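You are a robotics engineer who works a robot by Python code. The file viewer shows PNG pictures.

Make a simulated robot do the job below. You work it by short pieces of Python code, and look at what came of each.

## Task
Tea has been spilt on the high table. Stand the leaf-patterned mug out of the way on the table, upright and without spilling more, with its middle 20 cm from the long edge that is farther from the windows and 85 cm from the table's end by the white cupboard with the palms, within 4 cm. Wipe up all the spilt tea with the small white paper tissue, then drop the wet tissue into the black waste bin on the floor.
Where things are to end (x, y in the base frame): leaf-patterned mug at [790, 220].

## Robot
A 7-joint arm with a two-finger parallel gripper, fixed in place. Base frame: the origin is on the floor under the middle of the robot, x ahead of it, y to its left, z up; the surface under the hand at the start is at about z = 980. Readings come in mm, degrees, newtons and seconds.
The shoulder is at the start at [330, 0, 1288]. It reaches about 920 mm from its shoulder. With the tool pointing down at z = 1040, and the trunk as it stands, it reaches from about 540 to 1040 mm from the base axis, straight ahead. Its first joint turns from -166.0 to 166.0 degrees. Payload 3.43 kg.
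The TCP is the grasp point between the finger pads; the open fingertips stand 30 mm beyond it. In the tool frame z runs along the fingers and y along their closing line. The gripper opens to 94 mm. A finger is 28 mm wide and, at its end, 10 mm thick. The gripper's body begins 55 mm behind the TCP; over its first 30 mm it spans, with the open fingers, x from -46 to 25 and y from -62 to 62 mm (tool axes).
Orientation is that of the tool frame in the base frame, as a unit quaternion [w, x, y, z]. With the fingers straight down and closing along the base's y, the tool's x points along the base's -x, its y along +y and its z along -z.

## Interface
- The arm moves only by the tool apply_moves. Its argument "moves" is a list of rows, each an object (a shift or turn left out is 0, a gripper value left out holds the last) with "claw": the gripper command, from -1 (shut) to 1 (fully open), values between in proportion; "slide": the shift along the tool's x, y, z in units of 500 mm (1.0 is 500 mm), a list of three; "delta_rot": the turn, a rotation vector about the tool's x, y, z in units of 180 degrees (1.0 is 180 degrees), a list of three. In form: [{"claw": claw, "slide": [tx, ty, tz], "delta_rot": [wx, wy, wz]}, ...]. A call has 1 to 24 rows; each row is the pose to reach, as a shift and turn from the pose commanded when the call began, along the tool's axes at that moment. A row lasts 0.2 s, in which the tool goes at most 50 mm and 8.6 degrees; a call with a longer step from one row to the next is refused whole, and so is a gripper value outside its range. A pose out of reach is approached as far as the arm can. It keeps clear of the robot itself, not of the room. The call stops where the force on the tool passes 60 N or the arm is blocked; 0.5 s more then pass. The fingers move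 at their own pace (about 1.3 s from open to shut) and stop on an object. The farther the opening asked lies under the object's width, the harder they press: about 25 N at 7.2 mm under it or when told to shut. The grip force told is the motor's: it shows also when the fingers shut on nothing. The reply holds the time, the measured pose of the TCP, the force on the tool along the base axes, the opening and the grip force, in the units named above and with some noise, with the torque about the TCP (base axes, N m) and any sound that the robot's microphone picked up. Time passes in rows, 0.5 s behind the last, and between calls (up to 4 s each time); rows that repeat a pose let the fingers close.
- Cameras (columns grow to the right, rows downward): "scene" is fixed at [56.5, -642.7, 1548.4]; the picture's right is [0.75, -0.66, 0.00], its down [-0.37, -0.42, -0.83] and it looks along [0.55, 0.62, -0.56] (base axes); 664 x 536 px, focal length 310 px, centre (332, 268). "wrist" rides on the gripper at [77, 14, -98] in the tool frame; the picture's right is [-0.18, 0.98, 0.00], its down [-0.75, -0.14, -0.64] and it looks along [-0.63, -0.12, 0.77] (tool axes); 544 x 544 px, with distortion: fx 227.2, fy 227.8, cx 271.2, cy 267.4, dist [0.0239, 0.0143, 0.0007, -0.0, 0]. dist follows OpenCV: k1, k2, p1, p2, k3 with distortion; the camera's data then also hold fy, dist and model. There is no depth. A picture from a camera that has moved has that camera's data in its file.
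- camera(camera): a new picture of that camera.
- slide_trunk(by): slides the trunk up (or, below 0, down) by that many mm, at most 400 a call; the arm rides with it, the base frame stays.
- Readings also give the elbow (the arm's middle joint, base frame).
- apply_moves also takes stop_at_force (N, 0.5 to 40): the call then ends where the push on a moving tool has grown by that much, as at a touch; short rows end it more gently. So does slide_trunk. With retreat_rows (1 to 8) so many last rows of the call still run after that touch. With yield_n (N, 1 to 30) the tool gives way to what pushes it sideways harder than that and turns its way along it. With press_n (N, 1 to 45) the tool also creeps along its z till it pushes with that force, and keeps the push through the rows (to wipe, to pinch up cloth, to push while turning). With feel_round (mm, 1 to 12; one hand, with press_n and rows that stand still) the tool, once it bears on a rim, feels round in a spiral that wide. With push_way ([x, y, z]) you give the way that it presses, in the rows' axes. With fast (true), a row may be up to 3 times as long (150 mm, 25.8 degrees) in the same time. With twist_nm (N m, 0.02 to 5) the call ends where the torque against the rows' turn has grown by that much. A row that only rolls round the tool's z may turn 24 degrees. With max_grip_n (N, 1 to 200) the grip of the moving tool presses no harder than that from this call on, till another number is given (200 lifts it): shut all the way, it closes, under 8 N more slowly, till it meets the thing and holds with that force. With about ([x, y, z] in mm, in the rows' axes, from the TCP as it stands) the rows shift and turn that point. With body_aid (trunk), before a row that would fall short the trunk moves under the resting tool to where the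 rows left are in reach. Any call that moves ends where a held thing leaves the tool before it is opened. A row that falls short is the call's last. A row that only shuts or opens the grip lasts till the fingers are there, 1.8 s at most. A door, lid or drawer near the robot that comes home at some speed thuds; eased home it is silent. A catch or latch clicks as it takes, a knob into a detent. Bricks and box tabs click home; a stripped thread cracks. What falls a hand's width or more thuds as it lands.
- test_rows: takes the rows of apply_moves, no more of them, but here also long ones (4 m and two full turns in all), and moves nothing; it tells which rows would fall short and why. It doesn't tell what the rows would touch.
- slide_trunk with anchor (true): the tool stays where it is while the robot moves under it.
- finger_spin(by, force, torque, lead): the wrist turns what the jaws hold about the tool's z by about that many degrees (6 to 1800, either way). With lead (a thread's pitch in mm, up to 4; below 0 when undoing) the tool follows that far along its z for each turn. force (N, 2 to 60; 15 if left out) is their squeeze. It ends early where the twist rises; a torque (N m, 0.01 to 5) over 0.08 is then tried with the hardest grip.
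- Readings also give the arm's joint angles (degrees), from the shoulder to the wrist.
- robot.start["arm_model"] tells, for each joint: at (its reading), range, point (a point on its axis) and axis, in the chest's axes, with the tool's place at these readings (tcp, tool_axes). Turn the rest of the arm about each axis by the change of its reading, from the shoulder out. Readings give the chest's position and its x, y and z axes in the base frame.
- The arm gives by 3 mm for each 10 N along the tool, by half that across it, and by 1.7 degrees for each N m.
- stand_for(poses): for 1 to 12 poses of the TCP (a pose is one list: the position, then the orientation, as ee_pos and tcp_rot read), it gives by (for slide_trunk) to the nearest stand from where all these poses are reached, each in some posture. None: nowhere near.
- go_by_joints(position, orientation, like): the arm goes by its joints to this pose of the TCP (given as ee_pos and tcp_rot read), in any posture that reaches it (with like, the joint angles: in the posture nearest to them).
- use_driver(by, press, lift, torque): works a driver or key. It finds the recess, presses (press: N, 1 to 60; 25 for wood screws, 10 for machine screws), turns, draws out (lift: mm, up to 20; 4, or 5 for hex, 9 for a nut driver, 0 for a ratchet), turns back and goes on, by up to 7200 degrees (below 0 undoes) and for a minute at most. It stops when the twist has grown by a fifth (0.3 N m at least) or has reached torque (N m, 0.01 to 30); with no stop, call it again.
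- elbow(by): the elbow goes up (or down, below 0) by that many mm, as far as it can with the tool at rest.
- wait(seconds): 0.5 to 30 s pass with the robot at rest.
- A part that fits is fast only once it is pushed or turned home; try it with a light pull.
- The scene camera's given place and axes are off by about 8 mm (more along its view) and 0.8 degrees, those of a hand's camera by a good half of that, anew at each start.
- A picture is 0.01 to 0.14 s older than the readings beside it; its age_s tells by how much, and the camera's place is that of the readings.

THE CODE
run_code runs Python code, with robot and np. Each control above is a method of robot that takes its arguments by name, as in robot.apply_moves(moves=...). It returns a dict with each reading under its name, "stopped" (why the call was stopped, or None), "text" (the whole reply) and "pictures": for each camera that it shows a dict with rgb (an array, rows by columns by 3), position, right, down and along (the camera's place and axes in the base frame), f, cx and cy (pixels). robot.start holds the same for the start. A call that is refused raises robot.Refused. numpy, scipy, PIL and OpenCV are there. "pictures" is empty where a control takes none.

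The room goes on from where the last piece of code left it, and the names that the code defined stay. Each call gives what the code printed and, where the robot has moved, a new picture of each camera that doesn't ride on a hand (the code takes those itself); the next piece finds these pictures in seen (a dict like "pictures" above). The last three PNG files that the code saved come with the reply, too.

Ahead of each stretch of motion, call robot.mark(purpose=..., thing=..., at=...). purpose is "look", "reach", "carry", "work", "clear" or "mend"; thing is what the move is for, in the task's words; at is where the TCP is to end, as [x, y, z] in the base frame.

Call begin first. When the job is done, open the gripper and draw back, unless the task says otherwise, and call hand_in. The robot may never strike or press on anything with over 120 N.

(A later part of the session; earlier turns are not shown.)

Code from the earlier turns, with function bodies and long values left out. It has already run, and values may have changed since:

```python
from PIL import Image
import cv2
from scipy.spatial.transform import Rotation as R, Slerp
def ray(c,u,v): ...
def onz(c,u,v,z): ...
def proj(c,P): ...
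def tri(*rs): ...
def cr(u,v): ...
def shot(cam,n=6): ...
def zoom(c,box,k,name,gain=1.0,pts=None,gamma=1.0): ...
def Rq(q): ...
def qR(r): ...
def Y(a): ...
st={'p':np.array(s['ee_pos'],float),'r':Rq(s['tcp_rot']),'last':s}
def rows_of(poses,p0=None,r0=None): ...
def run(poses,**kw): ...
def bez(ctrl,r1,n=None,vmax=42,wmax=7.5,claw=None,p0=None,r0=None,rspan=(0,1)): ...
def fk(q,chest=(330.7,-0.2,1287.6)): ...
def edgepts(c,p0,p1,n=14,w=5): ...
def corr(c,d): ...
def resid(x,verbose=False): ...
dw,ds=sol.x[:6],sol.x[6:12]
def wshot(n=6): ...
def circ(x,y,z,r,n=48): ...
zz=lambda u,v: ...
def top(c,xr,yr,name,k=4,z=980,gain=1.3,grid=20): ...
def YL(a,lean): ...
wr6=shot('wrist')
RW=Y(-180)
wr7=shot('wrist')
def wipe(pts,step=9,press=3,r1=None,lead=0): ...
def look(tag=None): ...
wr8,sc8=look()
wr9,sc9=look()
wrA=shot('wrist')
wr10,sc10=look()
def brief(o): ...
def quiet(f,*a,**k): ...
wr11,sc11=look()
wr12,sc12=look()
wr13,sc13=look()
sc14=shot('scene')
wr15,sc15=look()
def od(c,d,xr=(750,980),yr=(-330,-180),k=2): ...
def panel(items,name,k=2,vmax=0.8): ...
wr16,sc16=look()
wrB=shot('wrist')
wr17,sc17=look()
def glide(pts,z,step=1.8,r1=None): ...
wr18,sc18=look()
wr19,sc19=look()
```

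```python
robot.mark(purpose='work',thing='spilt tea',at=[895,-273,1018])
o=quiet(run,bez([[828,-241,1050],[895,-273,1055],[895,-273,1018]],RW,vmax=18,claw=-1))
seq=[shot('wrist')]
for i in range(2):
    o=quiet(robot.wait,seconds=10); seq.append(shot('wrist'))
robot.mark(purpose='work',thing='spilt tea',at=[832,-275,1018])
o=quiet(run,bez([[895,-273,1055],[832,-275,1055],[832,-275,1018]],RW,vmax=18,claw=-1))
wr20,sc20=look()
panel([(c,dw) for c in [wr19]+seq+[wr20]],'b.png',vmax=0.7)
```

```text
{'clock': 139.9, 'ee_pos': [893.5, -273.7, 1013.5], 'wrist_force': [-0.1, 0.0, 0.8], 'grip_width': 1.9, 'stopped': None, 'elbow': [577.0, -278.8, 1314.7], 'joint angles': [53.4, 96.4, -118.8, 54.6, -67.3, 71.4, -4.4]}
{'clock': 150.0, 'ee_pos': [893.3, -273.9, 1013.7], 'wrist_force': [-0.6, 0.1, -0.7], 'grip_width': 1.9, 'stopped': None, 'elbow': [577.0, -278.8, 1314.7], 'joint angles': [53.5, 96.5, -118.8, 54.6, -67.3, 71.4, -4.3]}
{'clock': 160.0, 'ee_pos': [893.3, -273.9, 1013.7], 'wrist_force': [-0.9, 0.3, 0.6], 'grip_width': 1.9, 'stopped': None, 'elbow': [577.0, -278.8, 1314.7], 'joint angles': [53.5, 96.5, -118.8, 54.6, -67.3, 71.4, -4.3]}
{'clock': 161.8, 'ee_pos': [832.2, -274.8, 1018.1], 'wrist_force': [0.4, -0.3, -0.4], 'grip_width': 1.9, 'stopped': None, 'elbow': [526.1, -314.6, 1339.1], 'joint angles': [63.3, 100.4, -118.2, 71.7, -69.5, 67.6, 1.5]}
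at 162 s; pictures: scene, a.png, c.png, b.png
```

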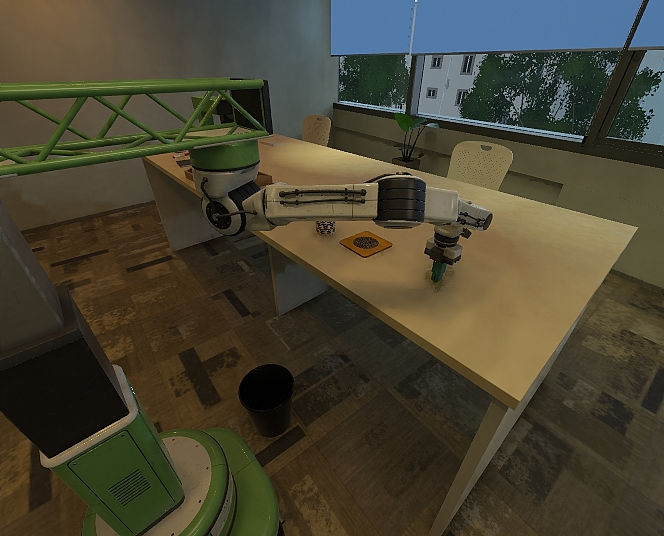

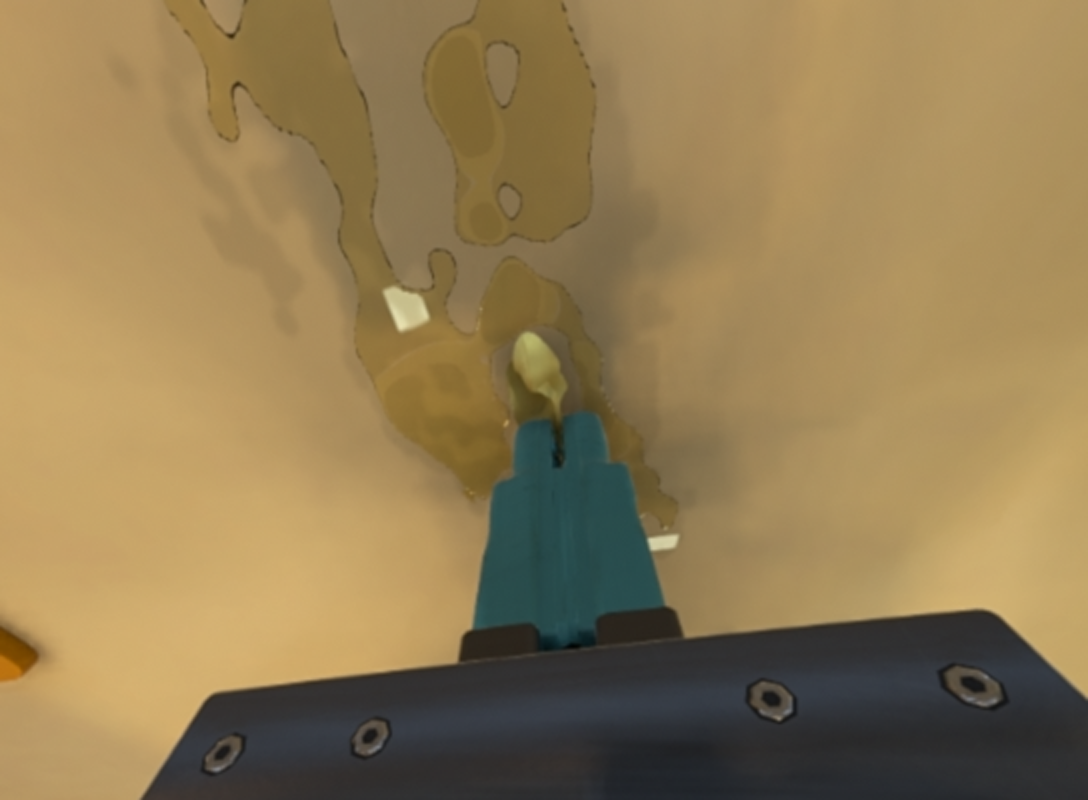

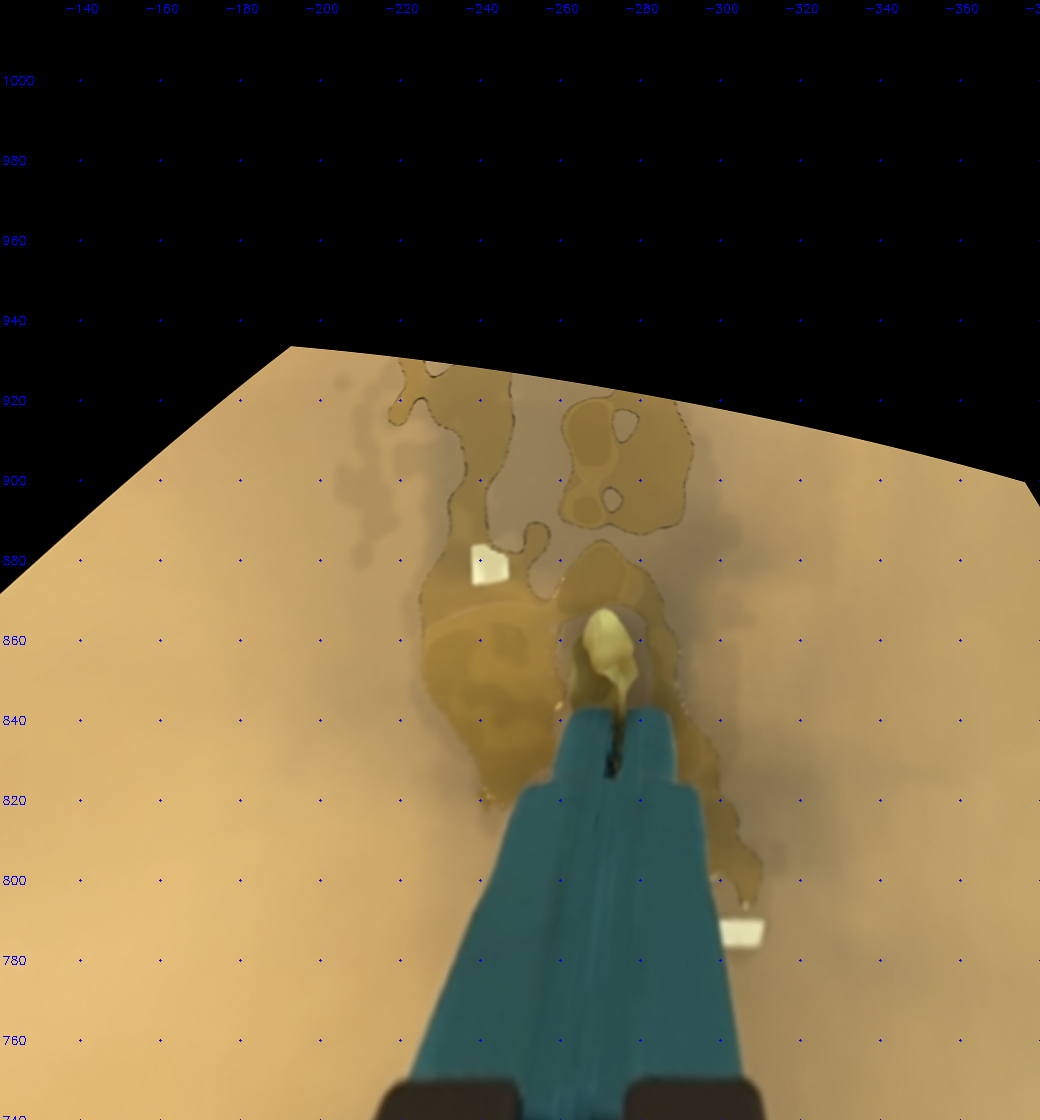

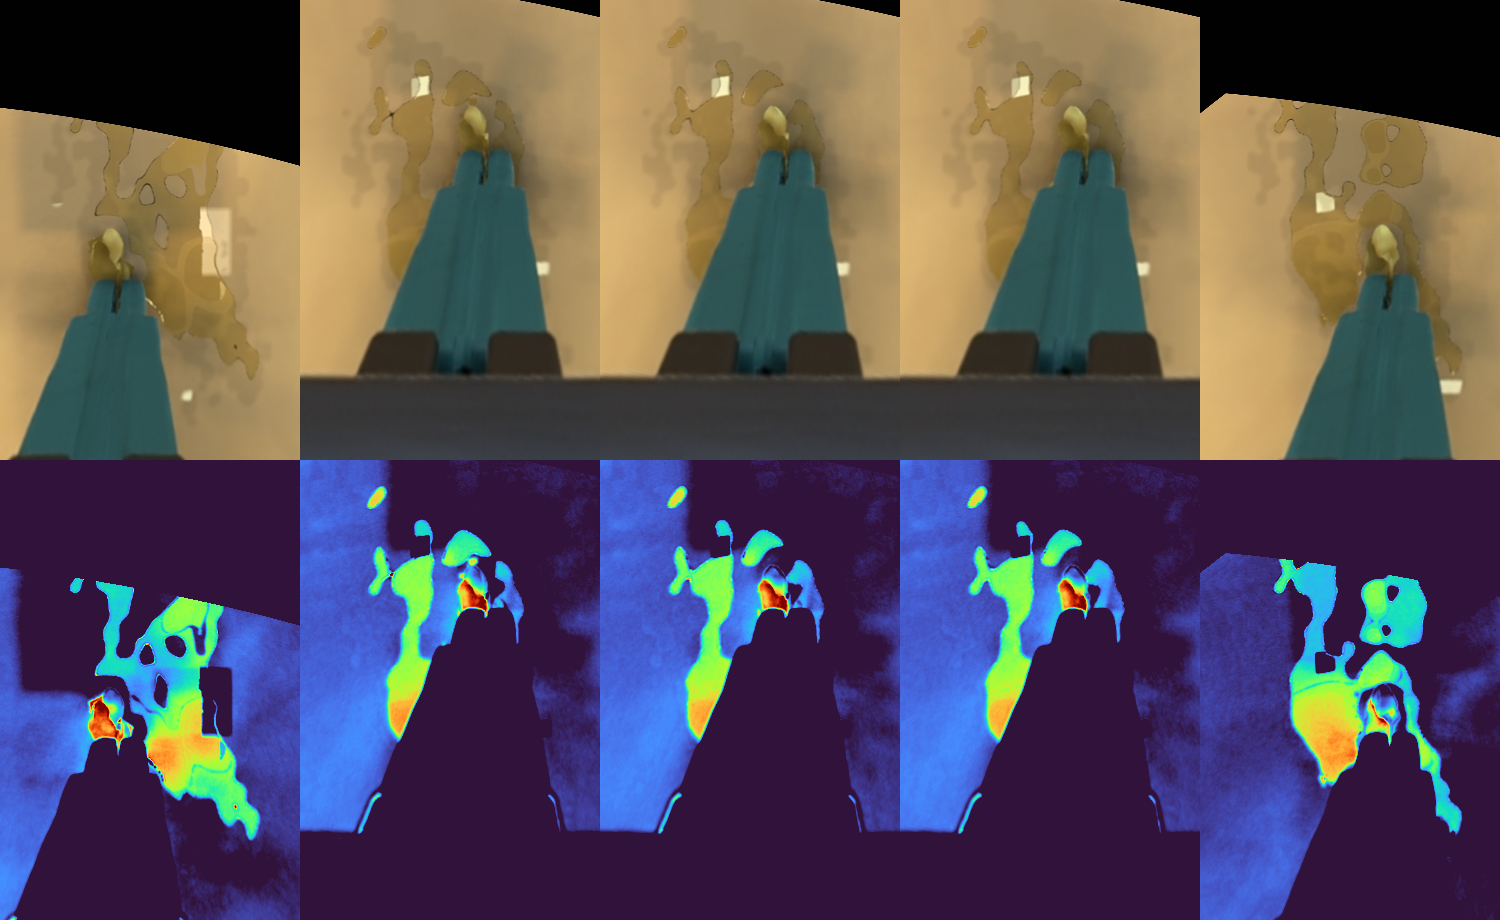

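```python
ims=[]
for c in (wr8,wr9,wrA,wr10,wr11,wr13,wr16,wr20):
    a=np.clip(c['rgb'][50:270,190:400]*1.3,0,255).astype(np.uint8); ims.append(cv2.resize(a,None,fx=2,fy=2,interpolation=cv2.INTER_CUBIC))
Image.fromarray(np.r_[np.concatenate(ims[:4],1),np.concatenate(ims[4:],1)]).save('a.png')
def px(c,u,v): u//=2;v//=2; a=c['rgb'][v-1:v+2,u-1:u+2].mean((0,1)); return a,round(float(np.log(a[0]/a[2])),2),round(float(np.log(a[0]/a[1])),3)
print('dry top',px(wr9,480,260),px(wr7,440,230),px(wr6,680,250))
print('flap',px(wr8,450,200),px(wr9,575,320),px(wr9,535,310))
for n,c,p in [('A',wrA,(680,270)),('10',wr10,(660,260)),('11',wr11,(530,280)),('12',wr12,(545,340)),('13',wr13,(540,315)),('15',wr15,(560,325)),('16',wr16,(545,335)),('17',wr17,(555,330)),('18',wr18,(540,350)),('20',wr20,(535,355))]: print(n,px(c,*p))
zoom(wr20,(140,0,380,290),4,'b.png',1.4);
```

```text
dry top (array([151.4, 148.1, 136. ]), 0.11, 0.022) (array([138.9, 137.5, 129.6]), 0.07, 0.01) (array([145.4, 128.7, 103.3]), 0.34, 0.122)
flap (array([131.6, 108. ,  53.5]), 0.9, 0.197) (array([147.2, 120.6,  59.2]), 0.91, 0.199) (array([148.2, 141.3, 105.4]), 0.34, 0.048)
A (array([147.3, 126.9,  68.2]), 0.77, 0.149)
10 (array([140.2, 126.6,  74.1]), 0.64, 0.102)
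11 (array([139.7, 126.9,  75.4]), 0.62, 0.096)
12 (array([134. , 128.7,  75.1]), 0.58, 0.04)
13 (array([136.8, 131. ,  76.9]), 0.58, 0.044)
15 (array([131.6, 128.4,  76.6]), 0.54, 0.025)
16 (array([149.2, 141.3,  79.7]), 0.63, 0.054)
17 (array([134.9, 126.9,  71.9]), 0.63, 0.061)
18 (array([141.1, 132.8,  75.2]), 0.63, 0.061)
20 (array([134.8, 127.7,  72.6]), 0.62, 0.054)
at 162 s; pictures: a.png, b.png
```

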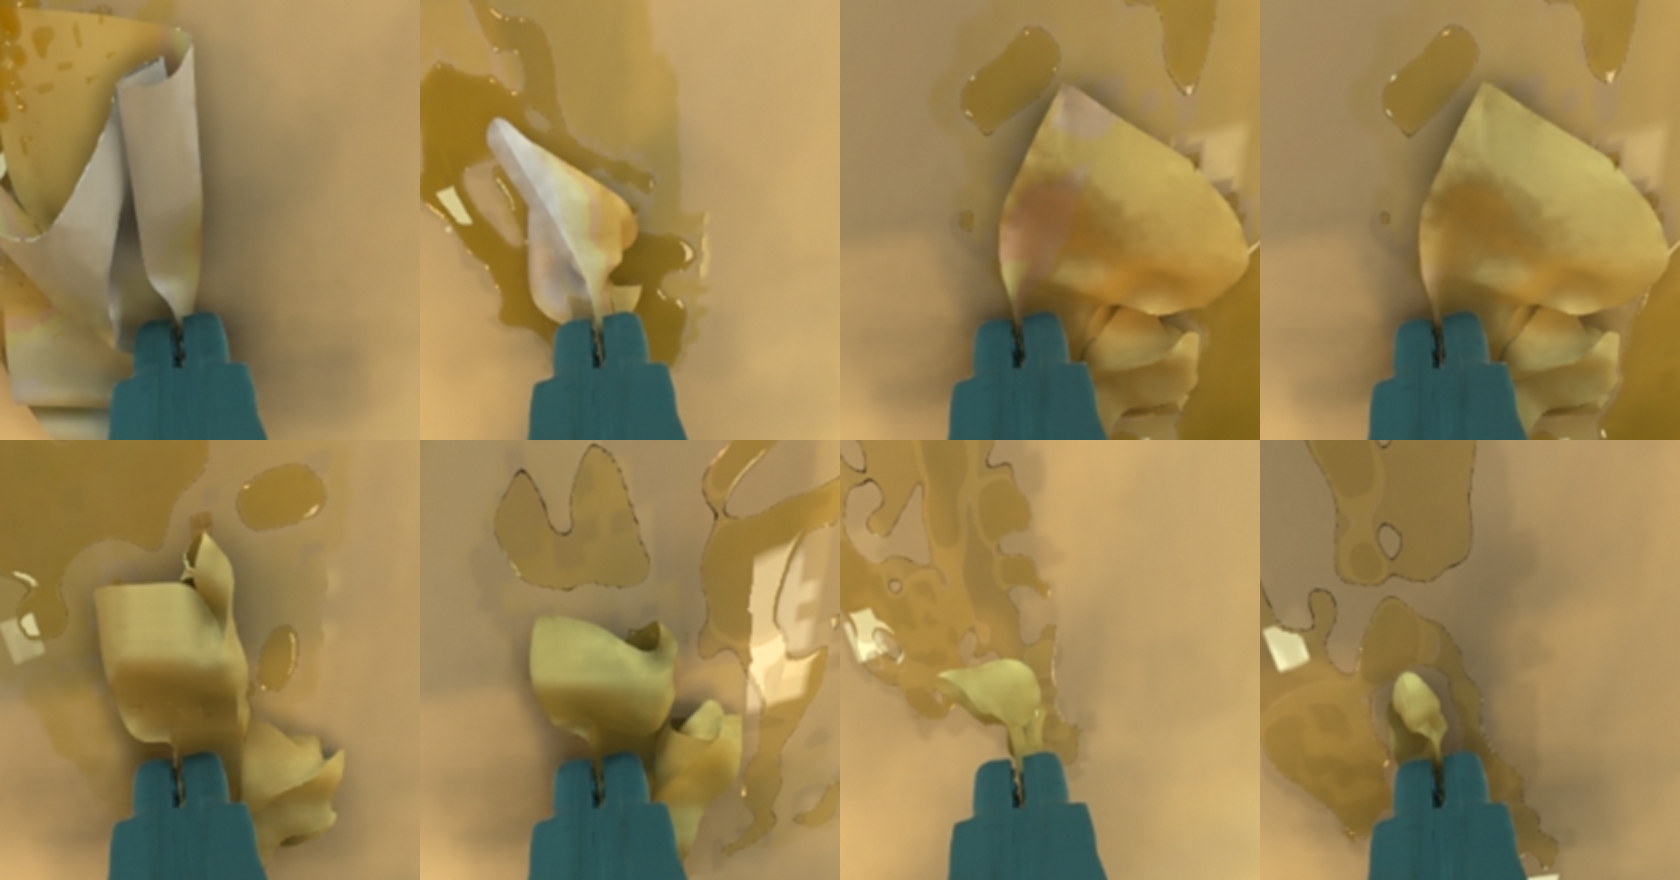

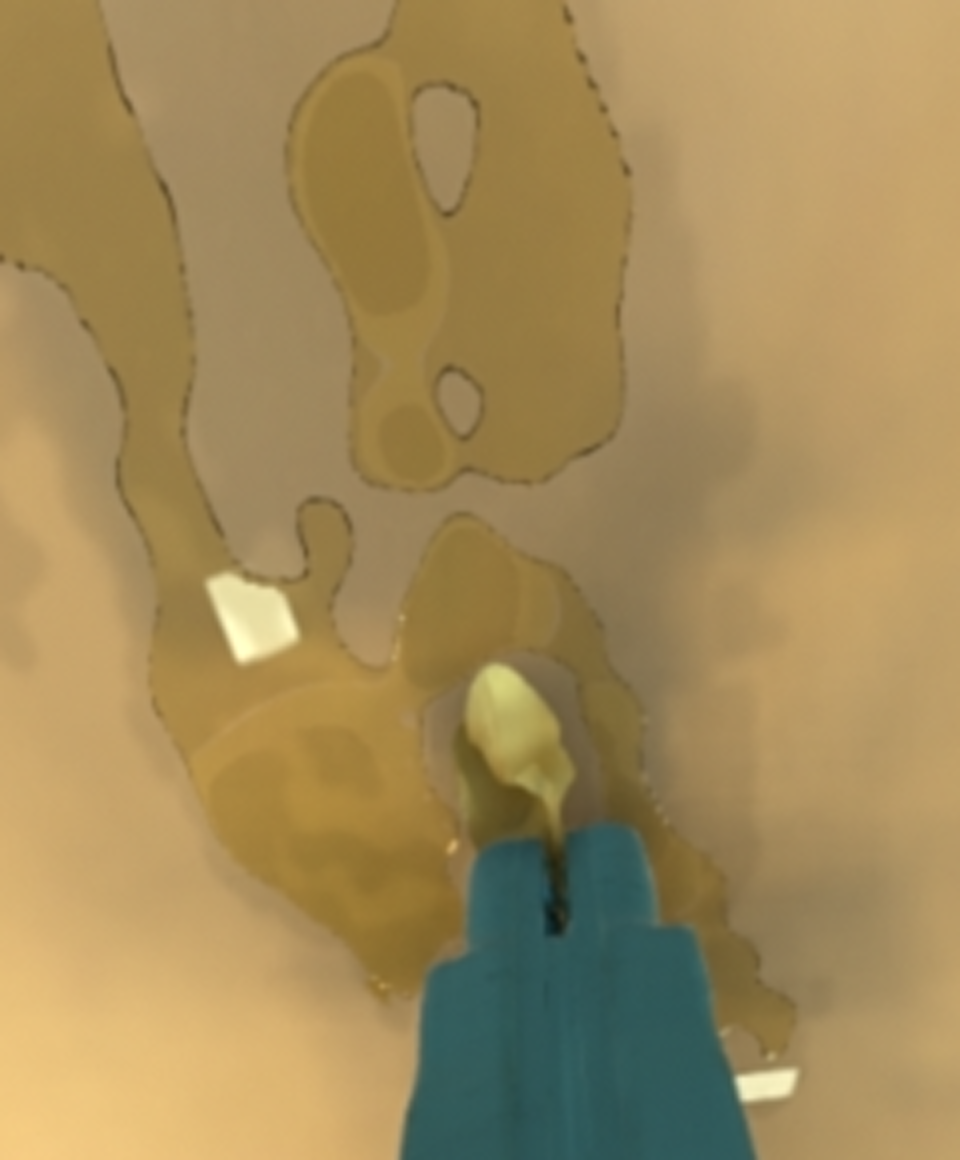

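```python
def zig(x0,x1,ylo,yhi,n,first):
    pts=[]
    for i in range(n+1):
        x=x0+(x1-x0)*i/n; side=(i+first)%2
        pts.append((x,float(np.interp(x,*zip(*(yhi if side else ylo))))))
    return pts
robot.mark(purpose='work',thing='spilt tea',at=[920,-225,1015])
ylo=[(790,-310),(830,-300),(940,-294)]; yhi=[(790,-245),(830,-225),(940,-220)]
o=quiet(glide,zig(812,920,ylo,yhi,13,0),1015.5,step=6)
wr21,sc21=look()
panel([(c,ds) for c in (sc12,sc14,sc17,sc21)]+[(wr21,dw)],'c.png',vmax=0.8)
```

```text
{'clock': 199.1, 'ee_pos': [918.3, -220.9, 1015.6], 'wrist_force': [0.4, -1.4, 0.7], 'grip_width': 1.9, 'stopped': None, 'elbow': [604.0, -256.0, 1308.2], 'joint angles': [48.1, 95.7, -117.3, 53.3, -68.0, 72.4, 0.3]}
at 199 s; pictures: scene, a.png, b.png, c.png
```

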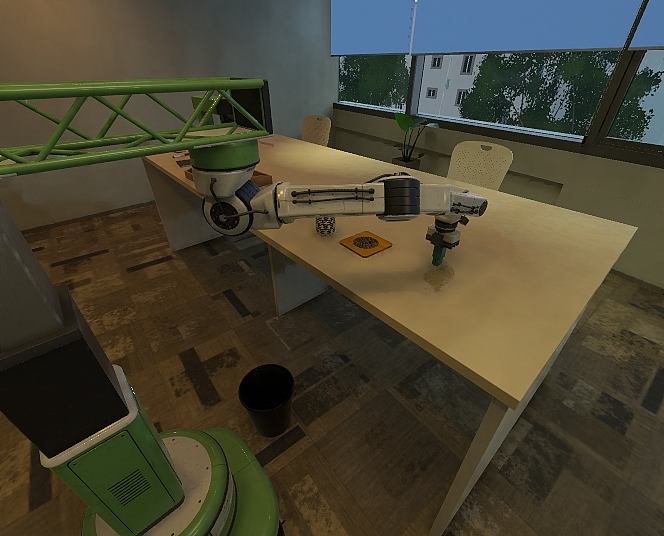

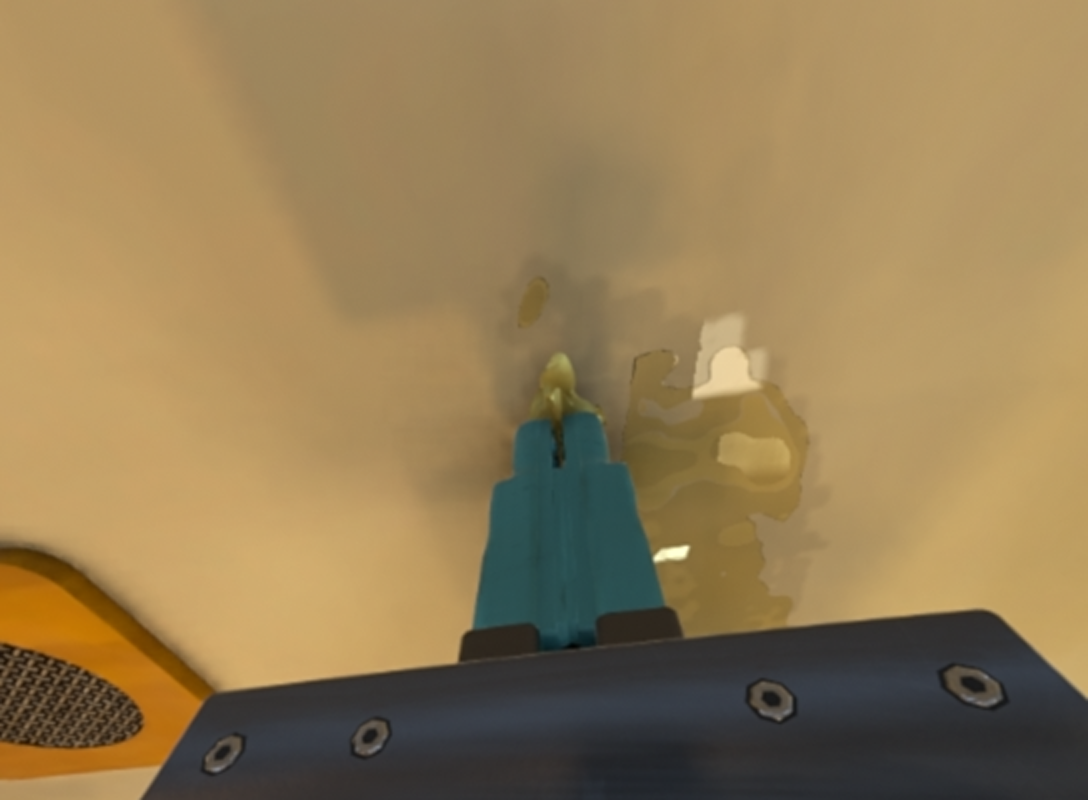

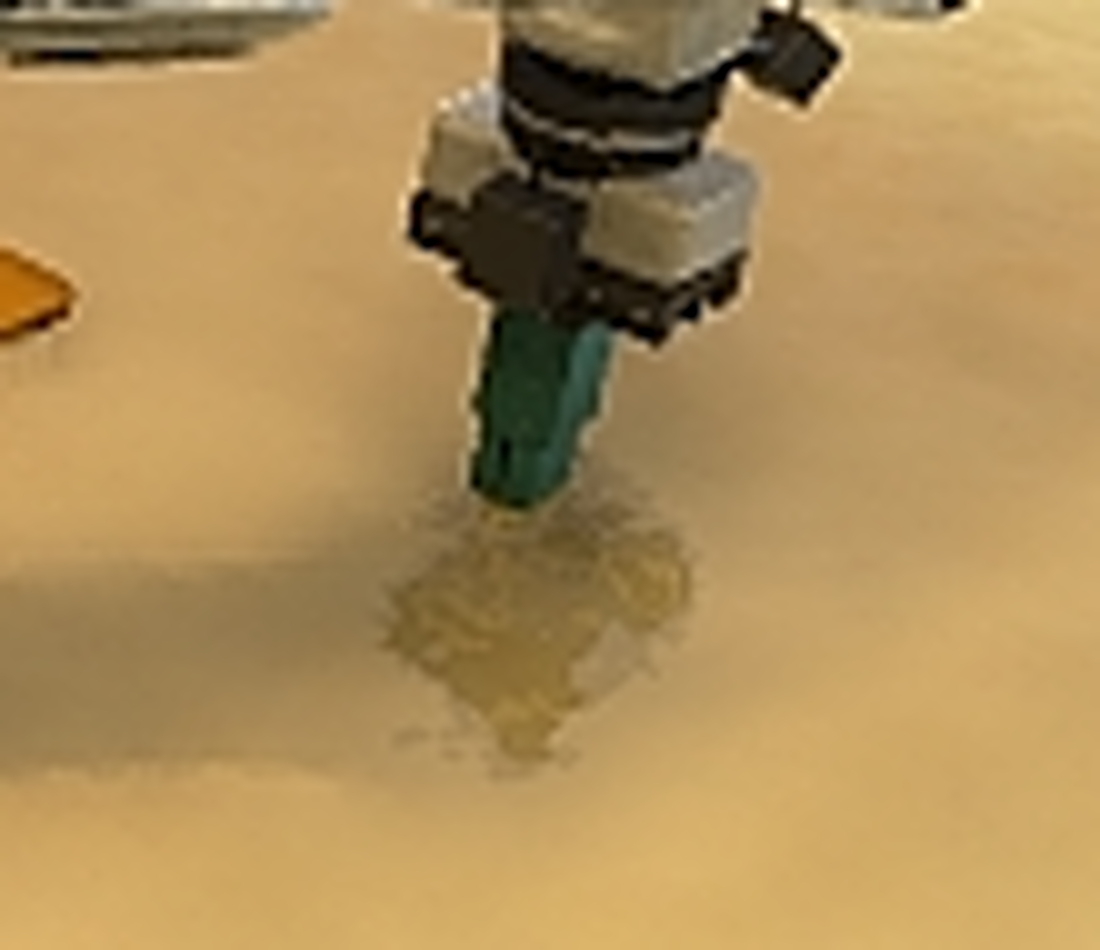

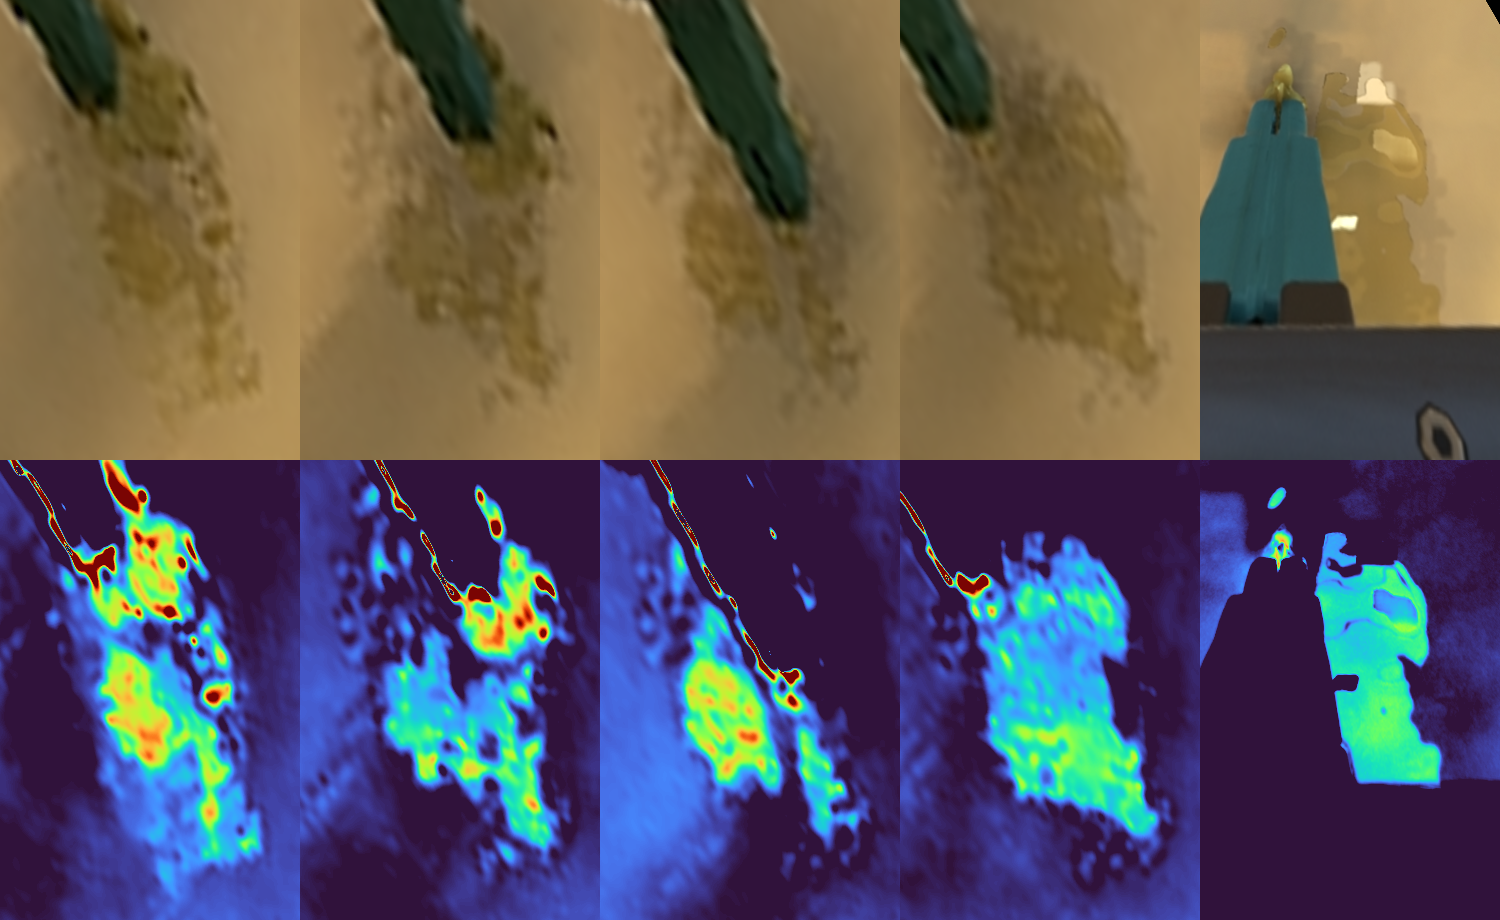

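```python
ims=[]
for c in (wr7,wr10,wr13,wr16,wr19,wr21):
    a=np.clip(c['rgb'][165:245,262:298]*1.7,0,255).astype(np.uint8); ims.append(cv2.resize(a,None,fx=7,fy=7,interpolation=cv2.INTER_CUBIC))
Image.fromarray(np.concatenate(ims,1)).save('a.png')
zoom(wr21,(240,120,430,320),5,'b.png',1.4);
print(st['last']['text'])
```

```text
clock: 199.1
ee_pos: [918.3, -220.9, 1015.6]
tcp_rot: [-0.003, 1.0, 0.0, -0.003]
wrist_force: [0.4, -1.4, 0.7]
torque: [-0.01, 0.03, 0.02]
grip_width: 1.9
finger_force: 24.9
joint angles: [48.1, 95.7, -117.3, 53.3, -68.0, 72.4, 0.3]
elbow: [604.0, -256.0, 1308.2]
joints allow a turn about the tool's z of: [180.0, -170.0]
trunk travel left (down, up): [-483.0, 127.0]
chest position: [329.5, 0.1, 1289.3]
chest axes: [[1.0, 0.0, -0.0002], [0.0, 1.0, 0.0001], [0.0002, -0.0001, 1.0]]
at 199 s; pictures: a.png, b.png
```

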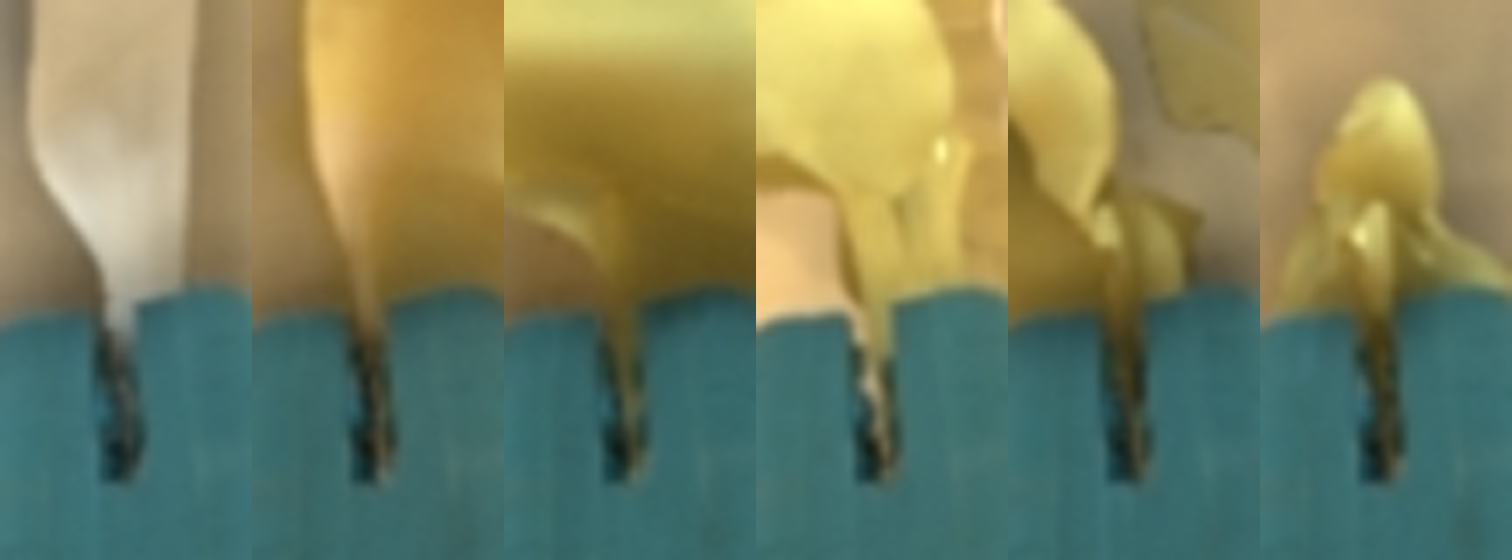

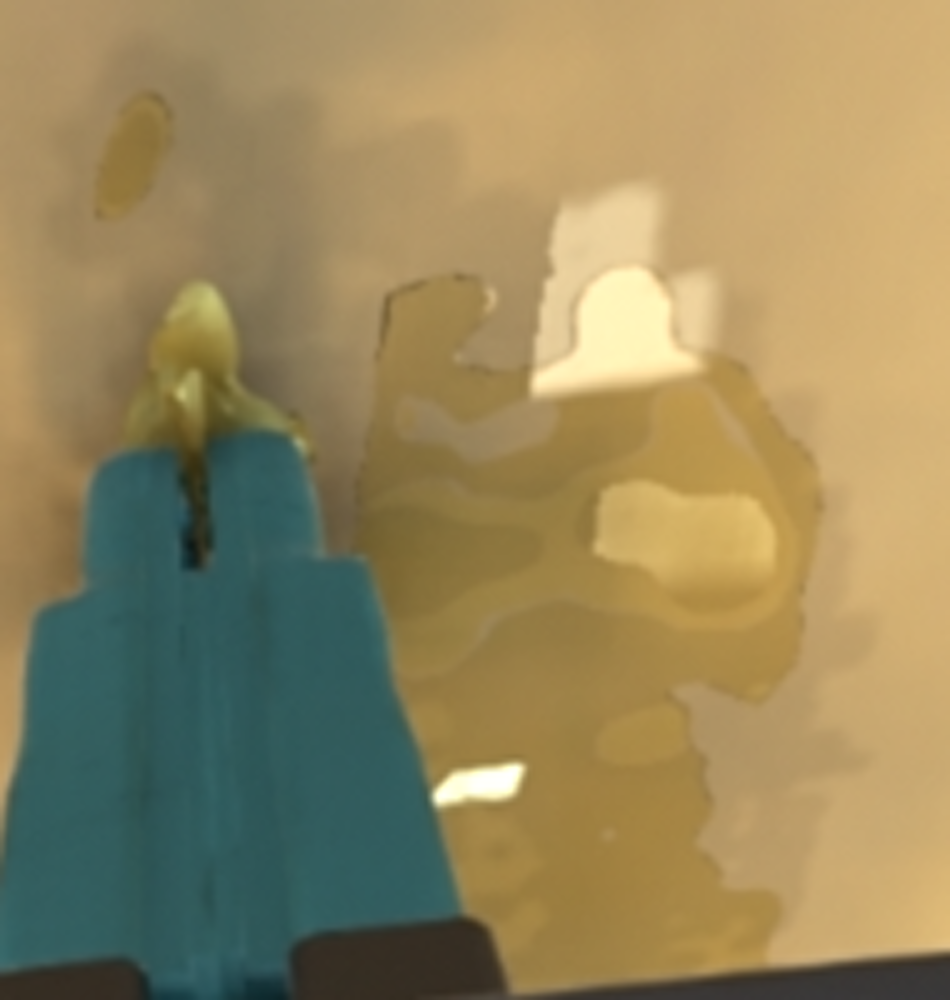

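```python
robot.mark(purpose='work',thing='spilt tea',at=[835,-262,1015])
o=quiet(run,[([920-1.0*i,-221-3*i,1015],RW,-1) for i in range(1,11)],max_grip_n=2)
print(o['finger_force'])
if not o['stopped'] and 0.8<o['grip_width']<4:
    o=quiet(glide,[(905,-262),(835,-262)],1015,step=1.2)
print(o['text'])
wr22,sc22=look()
```

```text
{'clock': 201.5, 'ee_pos': [909.8, -250.2, 1015.0], 'wrist_force': [0.3, 0.5, -0.5], 'grip_width': 2.1, 'stopped': None, 'elbow': [593.0, -265.8, 1308.2], 'joint angles': [50.5, 95.4, -117.2, 52.3, -67.9, 72.7, -3.1]}
3.4
{'clock': 216.4, 'ee_pos': [833.4, -261.8, 1014.5], 'wrist_force': [1.2, 0.8, -0.6], 'grip_width': 2.1, 'stopped': None, 'elbow': [531.0, -308.9, 1340.6], 'joint angles': [62.2, 100.7, -119.1, 72.7, -69.2, 66.6, 3.2]}
clock: 216.4
ee_pos: [833.4, -261.8, 1014.5]
tcp_rot: [-0.003, 1.0, -0.001, -0.003]
wrist_force: [1.2, 0.8, -0.6]
torque: [0.01, 0.01, 0.02]
grip_width: 2.1
finger_force: 2.9
joint angles: [62.2, 100.7, -119.1, 72.7, -69.2, 66.6, 3.2]
elbow: [531.0, -308.9, 1340.6]
joints allow a turn about the tool's z of: [180.0, -170.0]
trunk travel left (down, up): [-483.0, 127.0]
chest position: [329.4, 0.1, 1289.3]
chest axes: [[1.0, 0.0, -0.0002], [0.0, 1.0, 0.0001], [0.0002, -0.0001, 1.0]]
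at 217 s; pictures: scene, a.png, b.png, c.png
```

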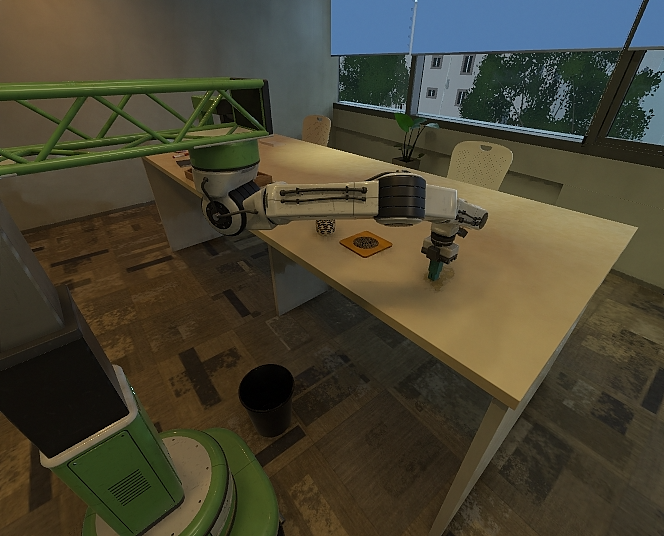

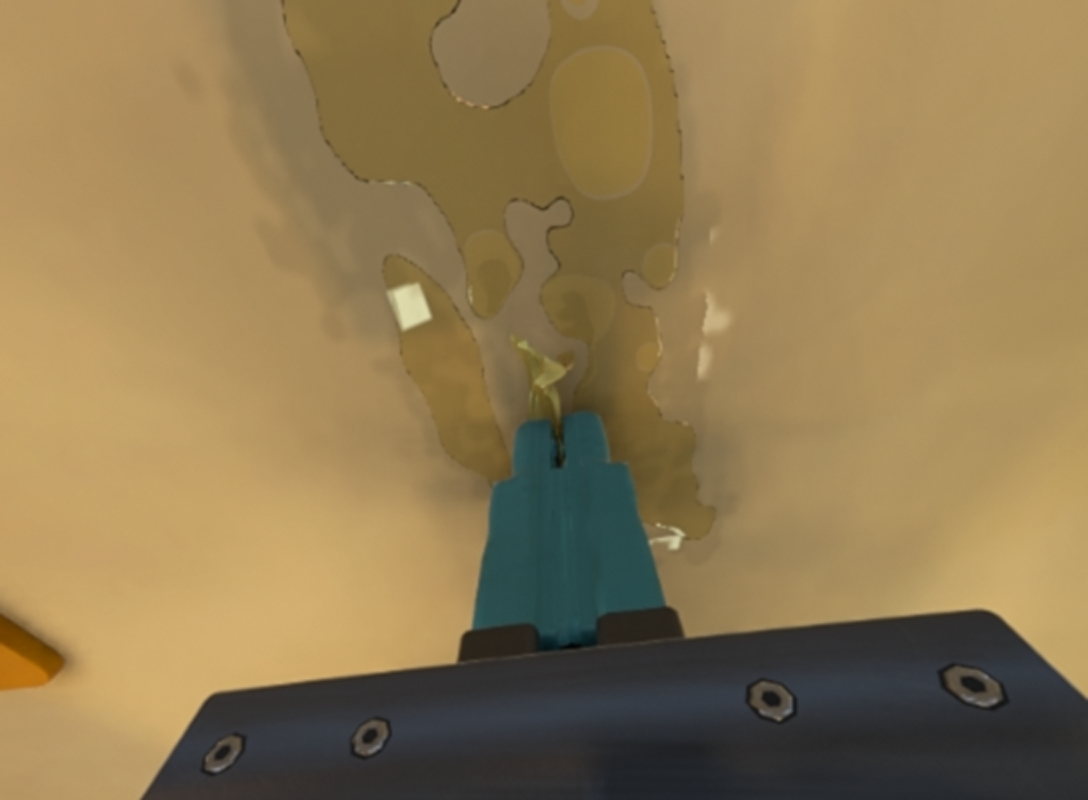

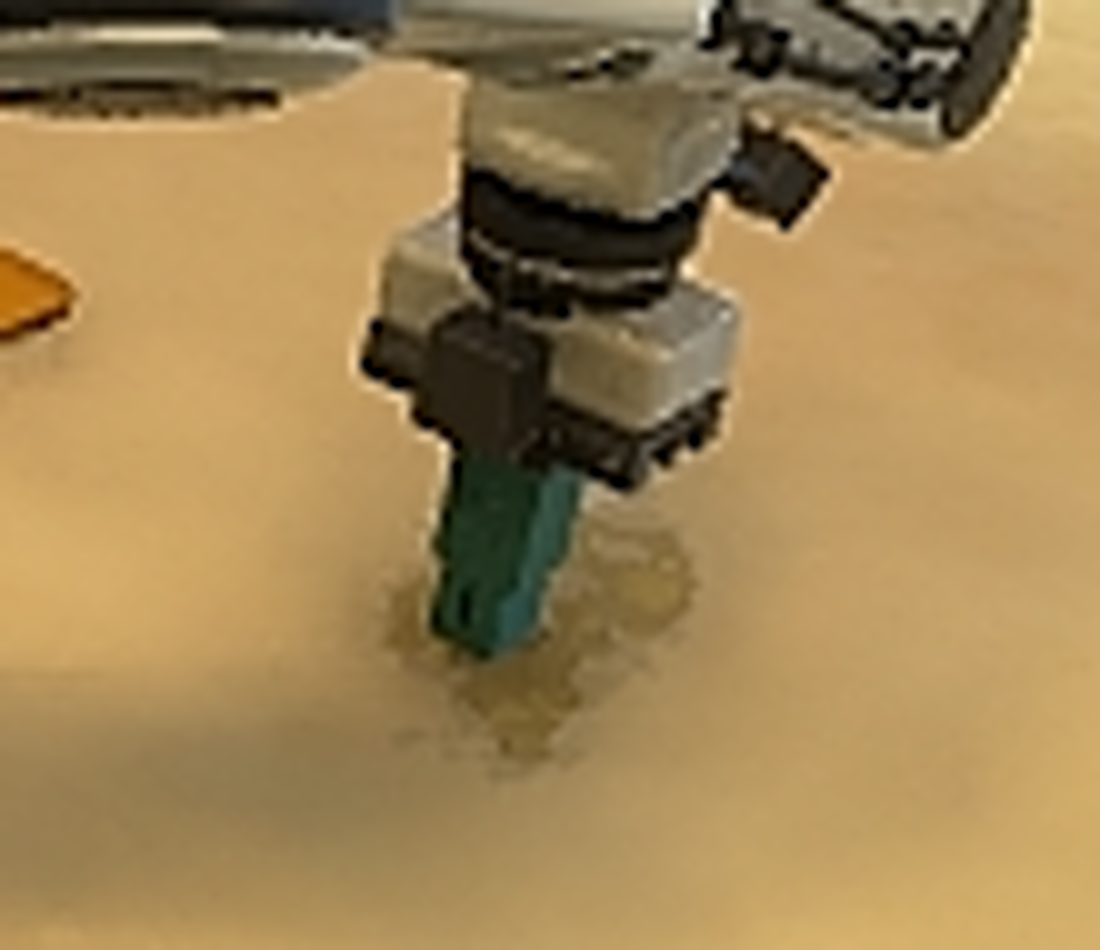

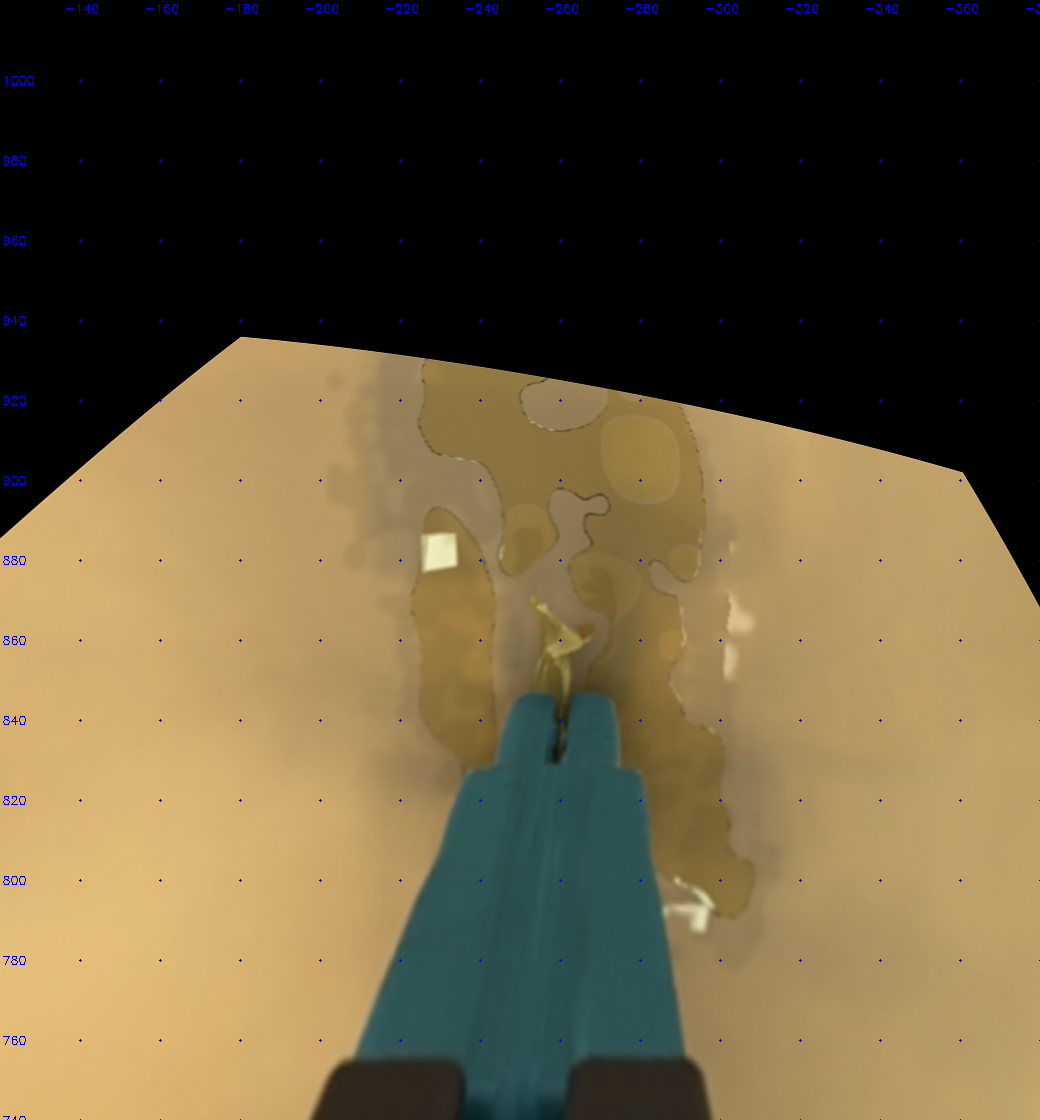

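```python
robot.mark(purpose='work',thing='spilt tea',at=[830,-236,1015])
o=quiet(glide,[(815,-278),(805,-296),(850,-280),(905,-283),(908,-238),(830,-236)],1014.5,step=1.8)
wr23,sc23=look()
```

```text
{'clock': 249.3, 'ee_pos': [829.6, -234.8, 1015.3], 'wrist_force': [-0.7, 0.2, -0.4], 'grip_width': 2.1, 'stopped': None, 'elbow': [530.8, -310.9, 1344.6], 'joint angles': [61.8, 101.4, -118.5, 76.9, -70.5, 66.0, 7.9]}
at 250 s; pictures: scene, a.png, b.png, c.png
```

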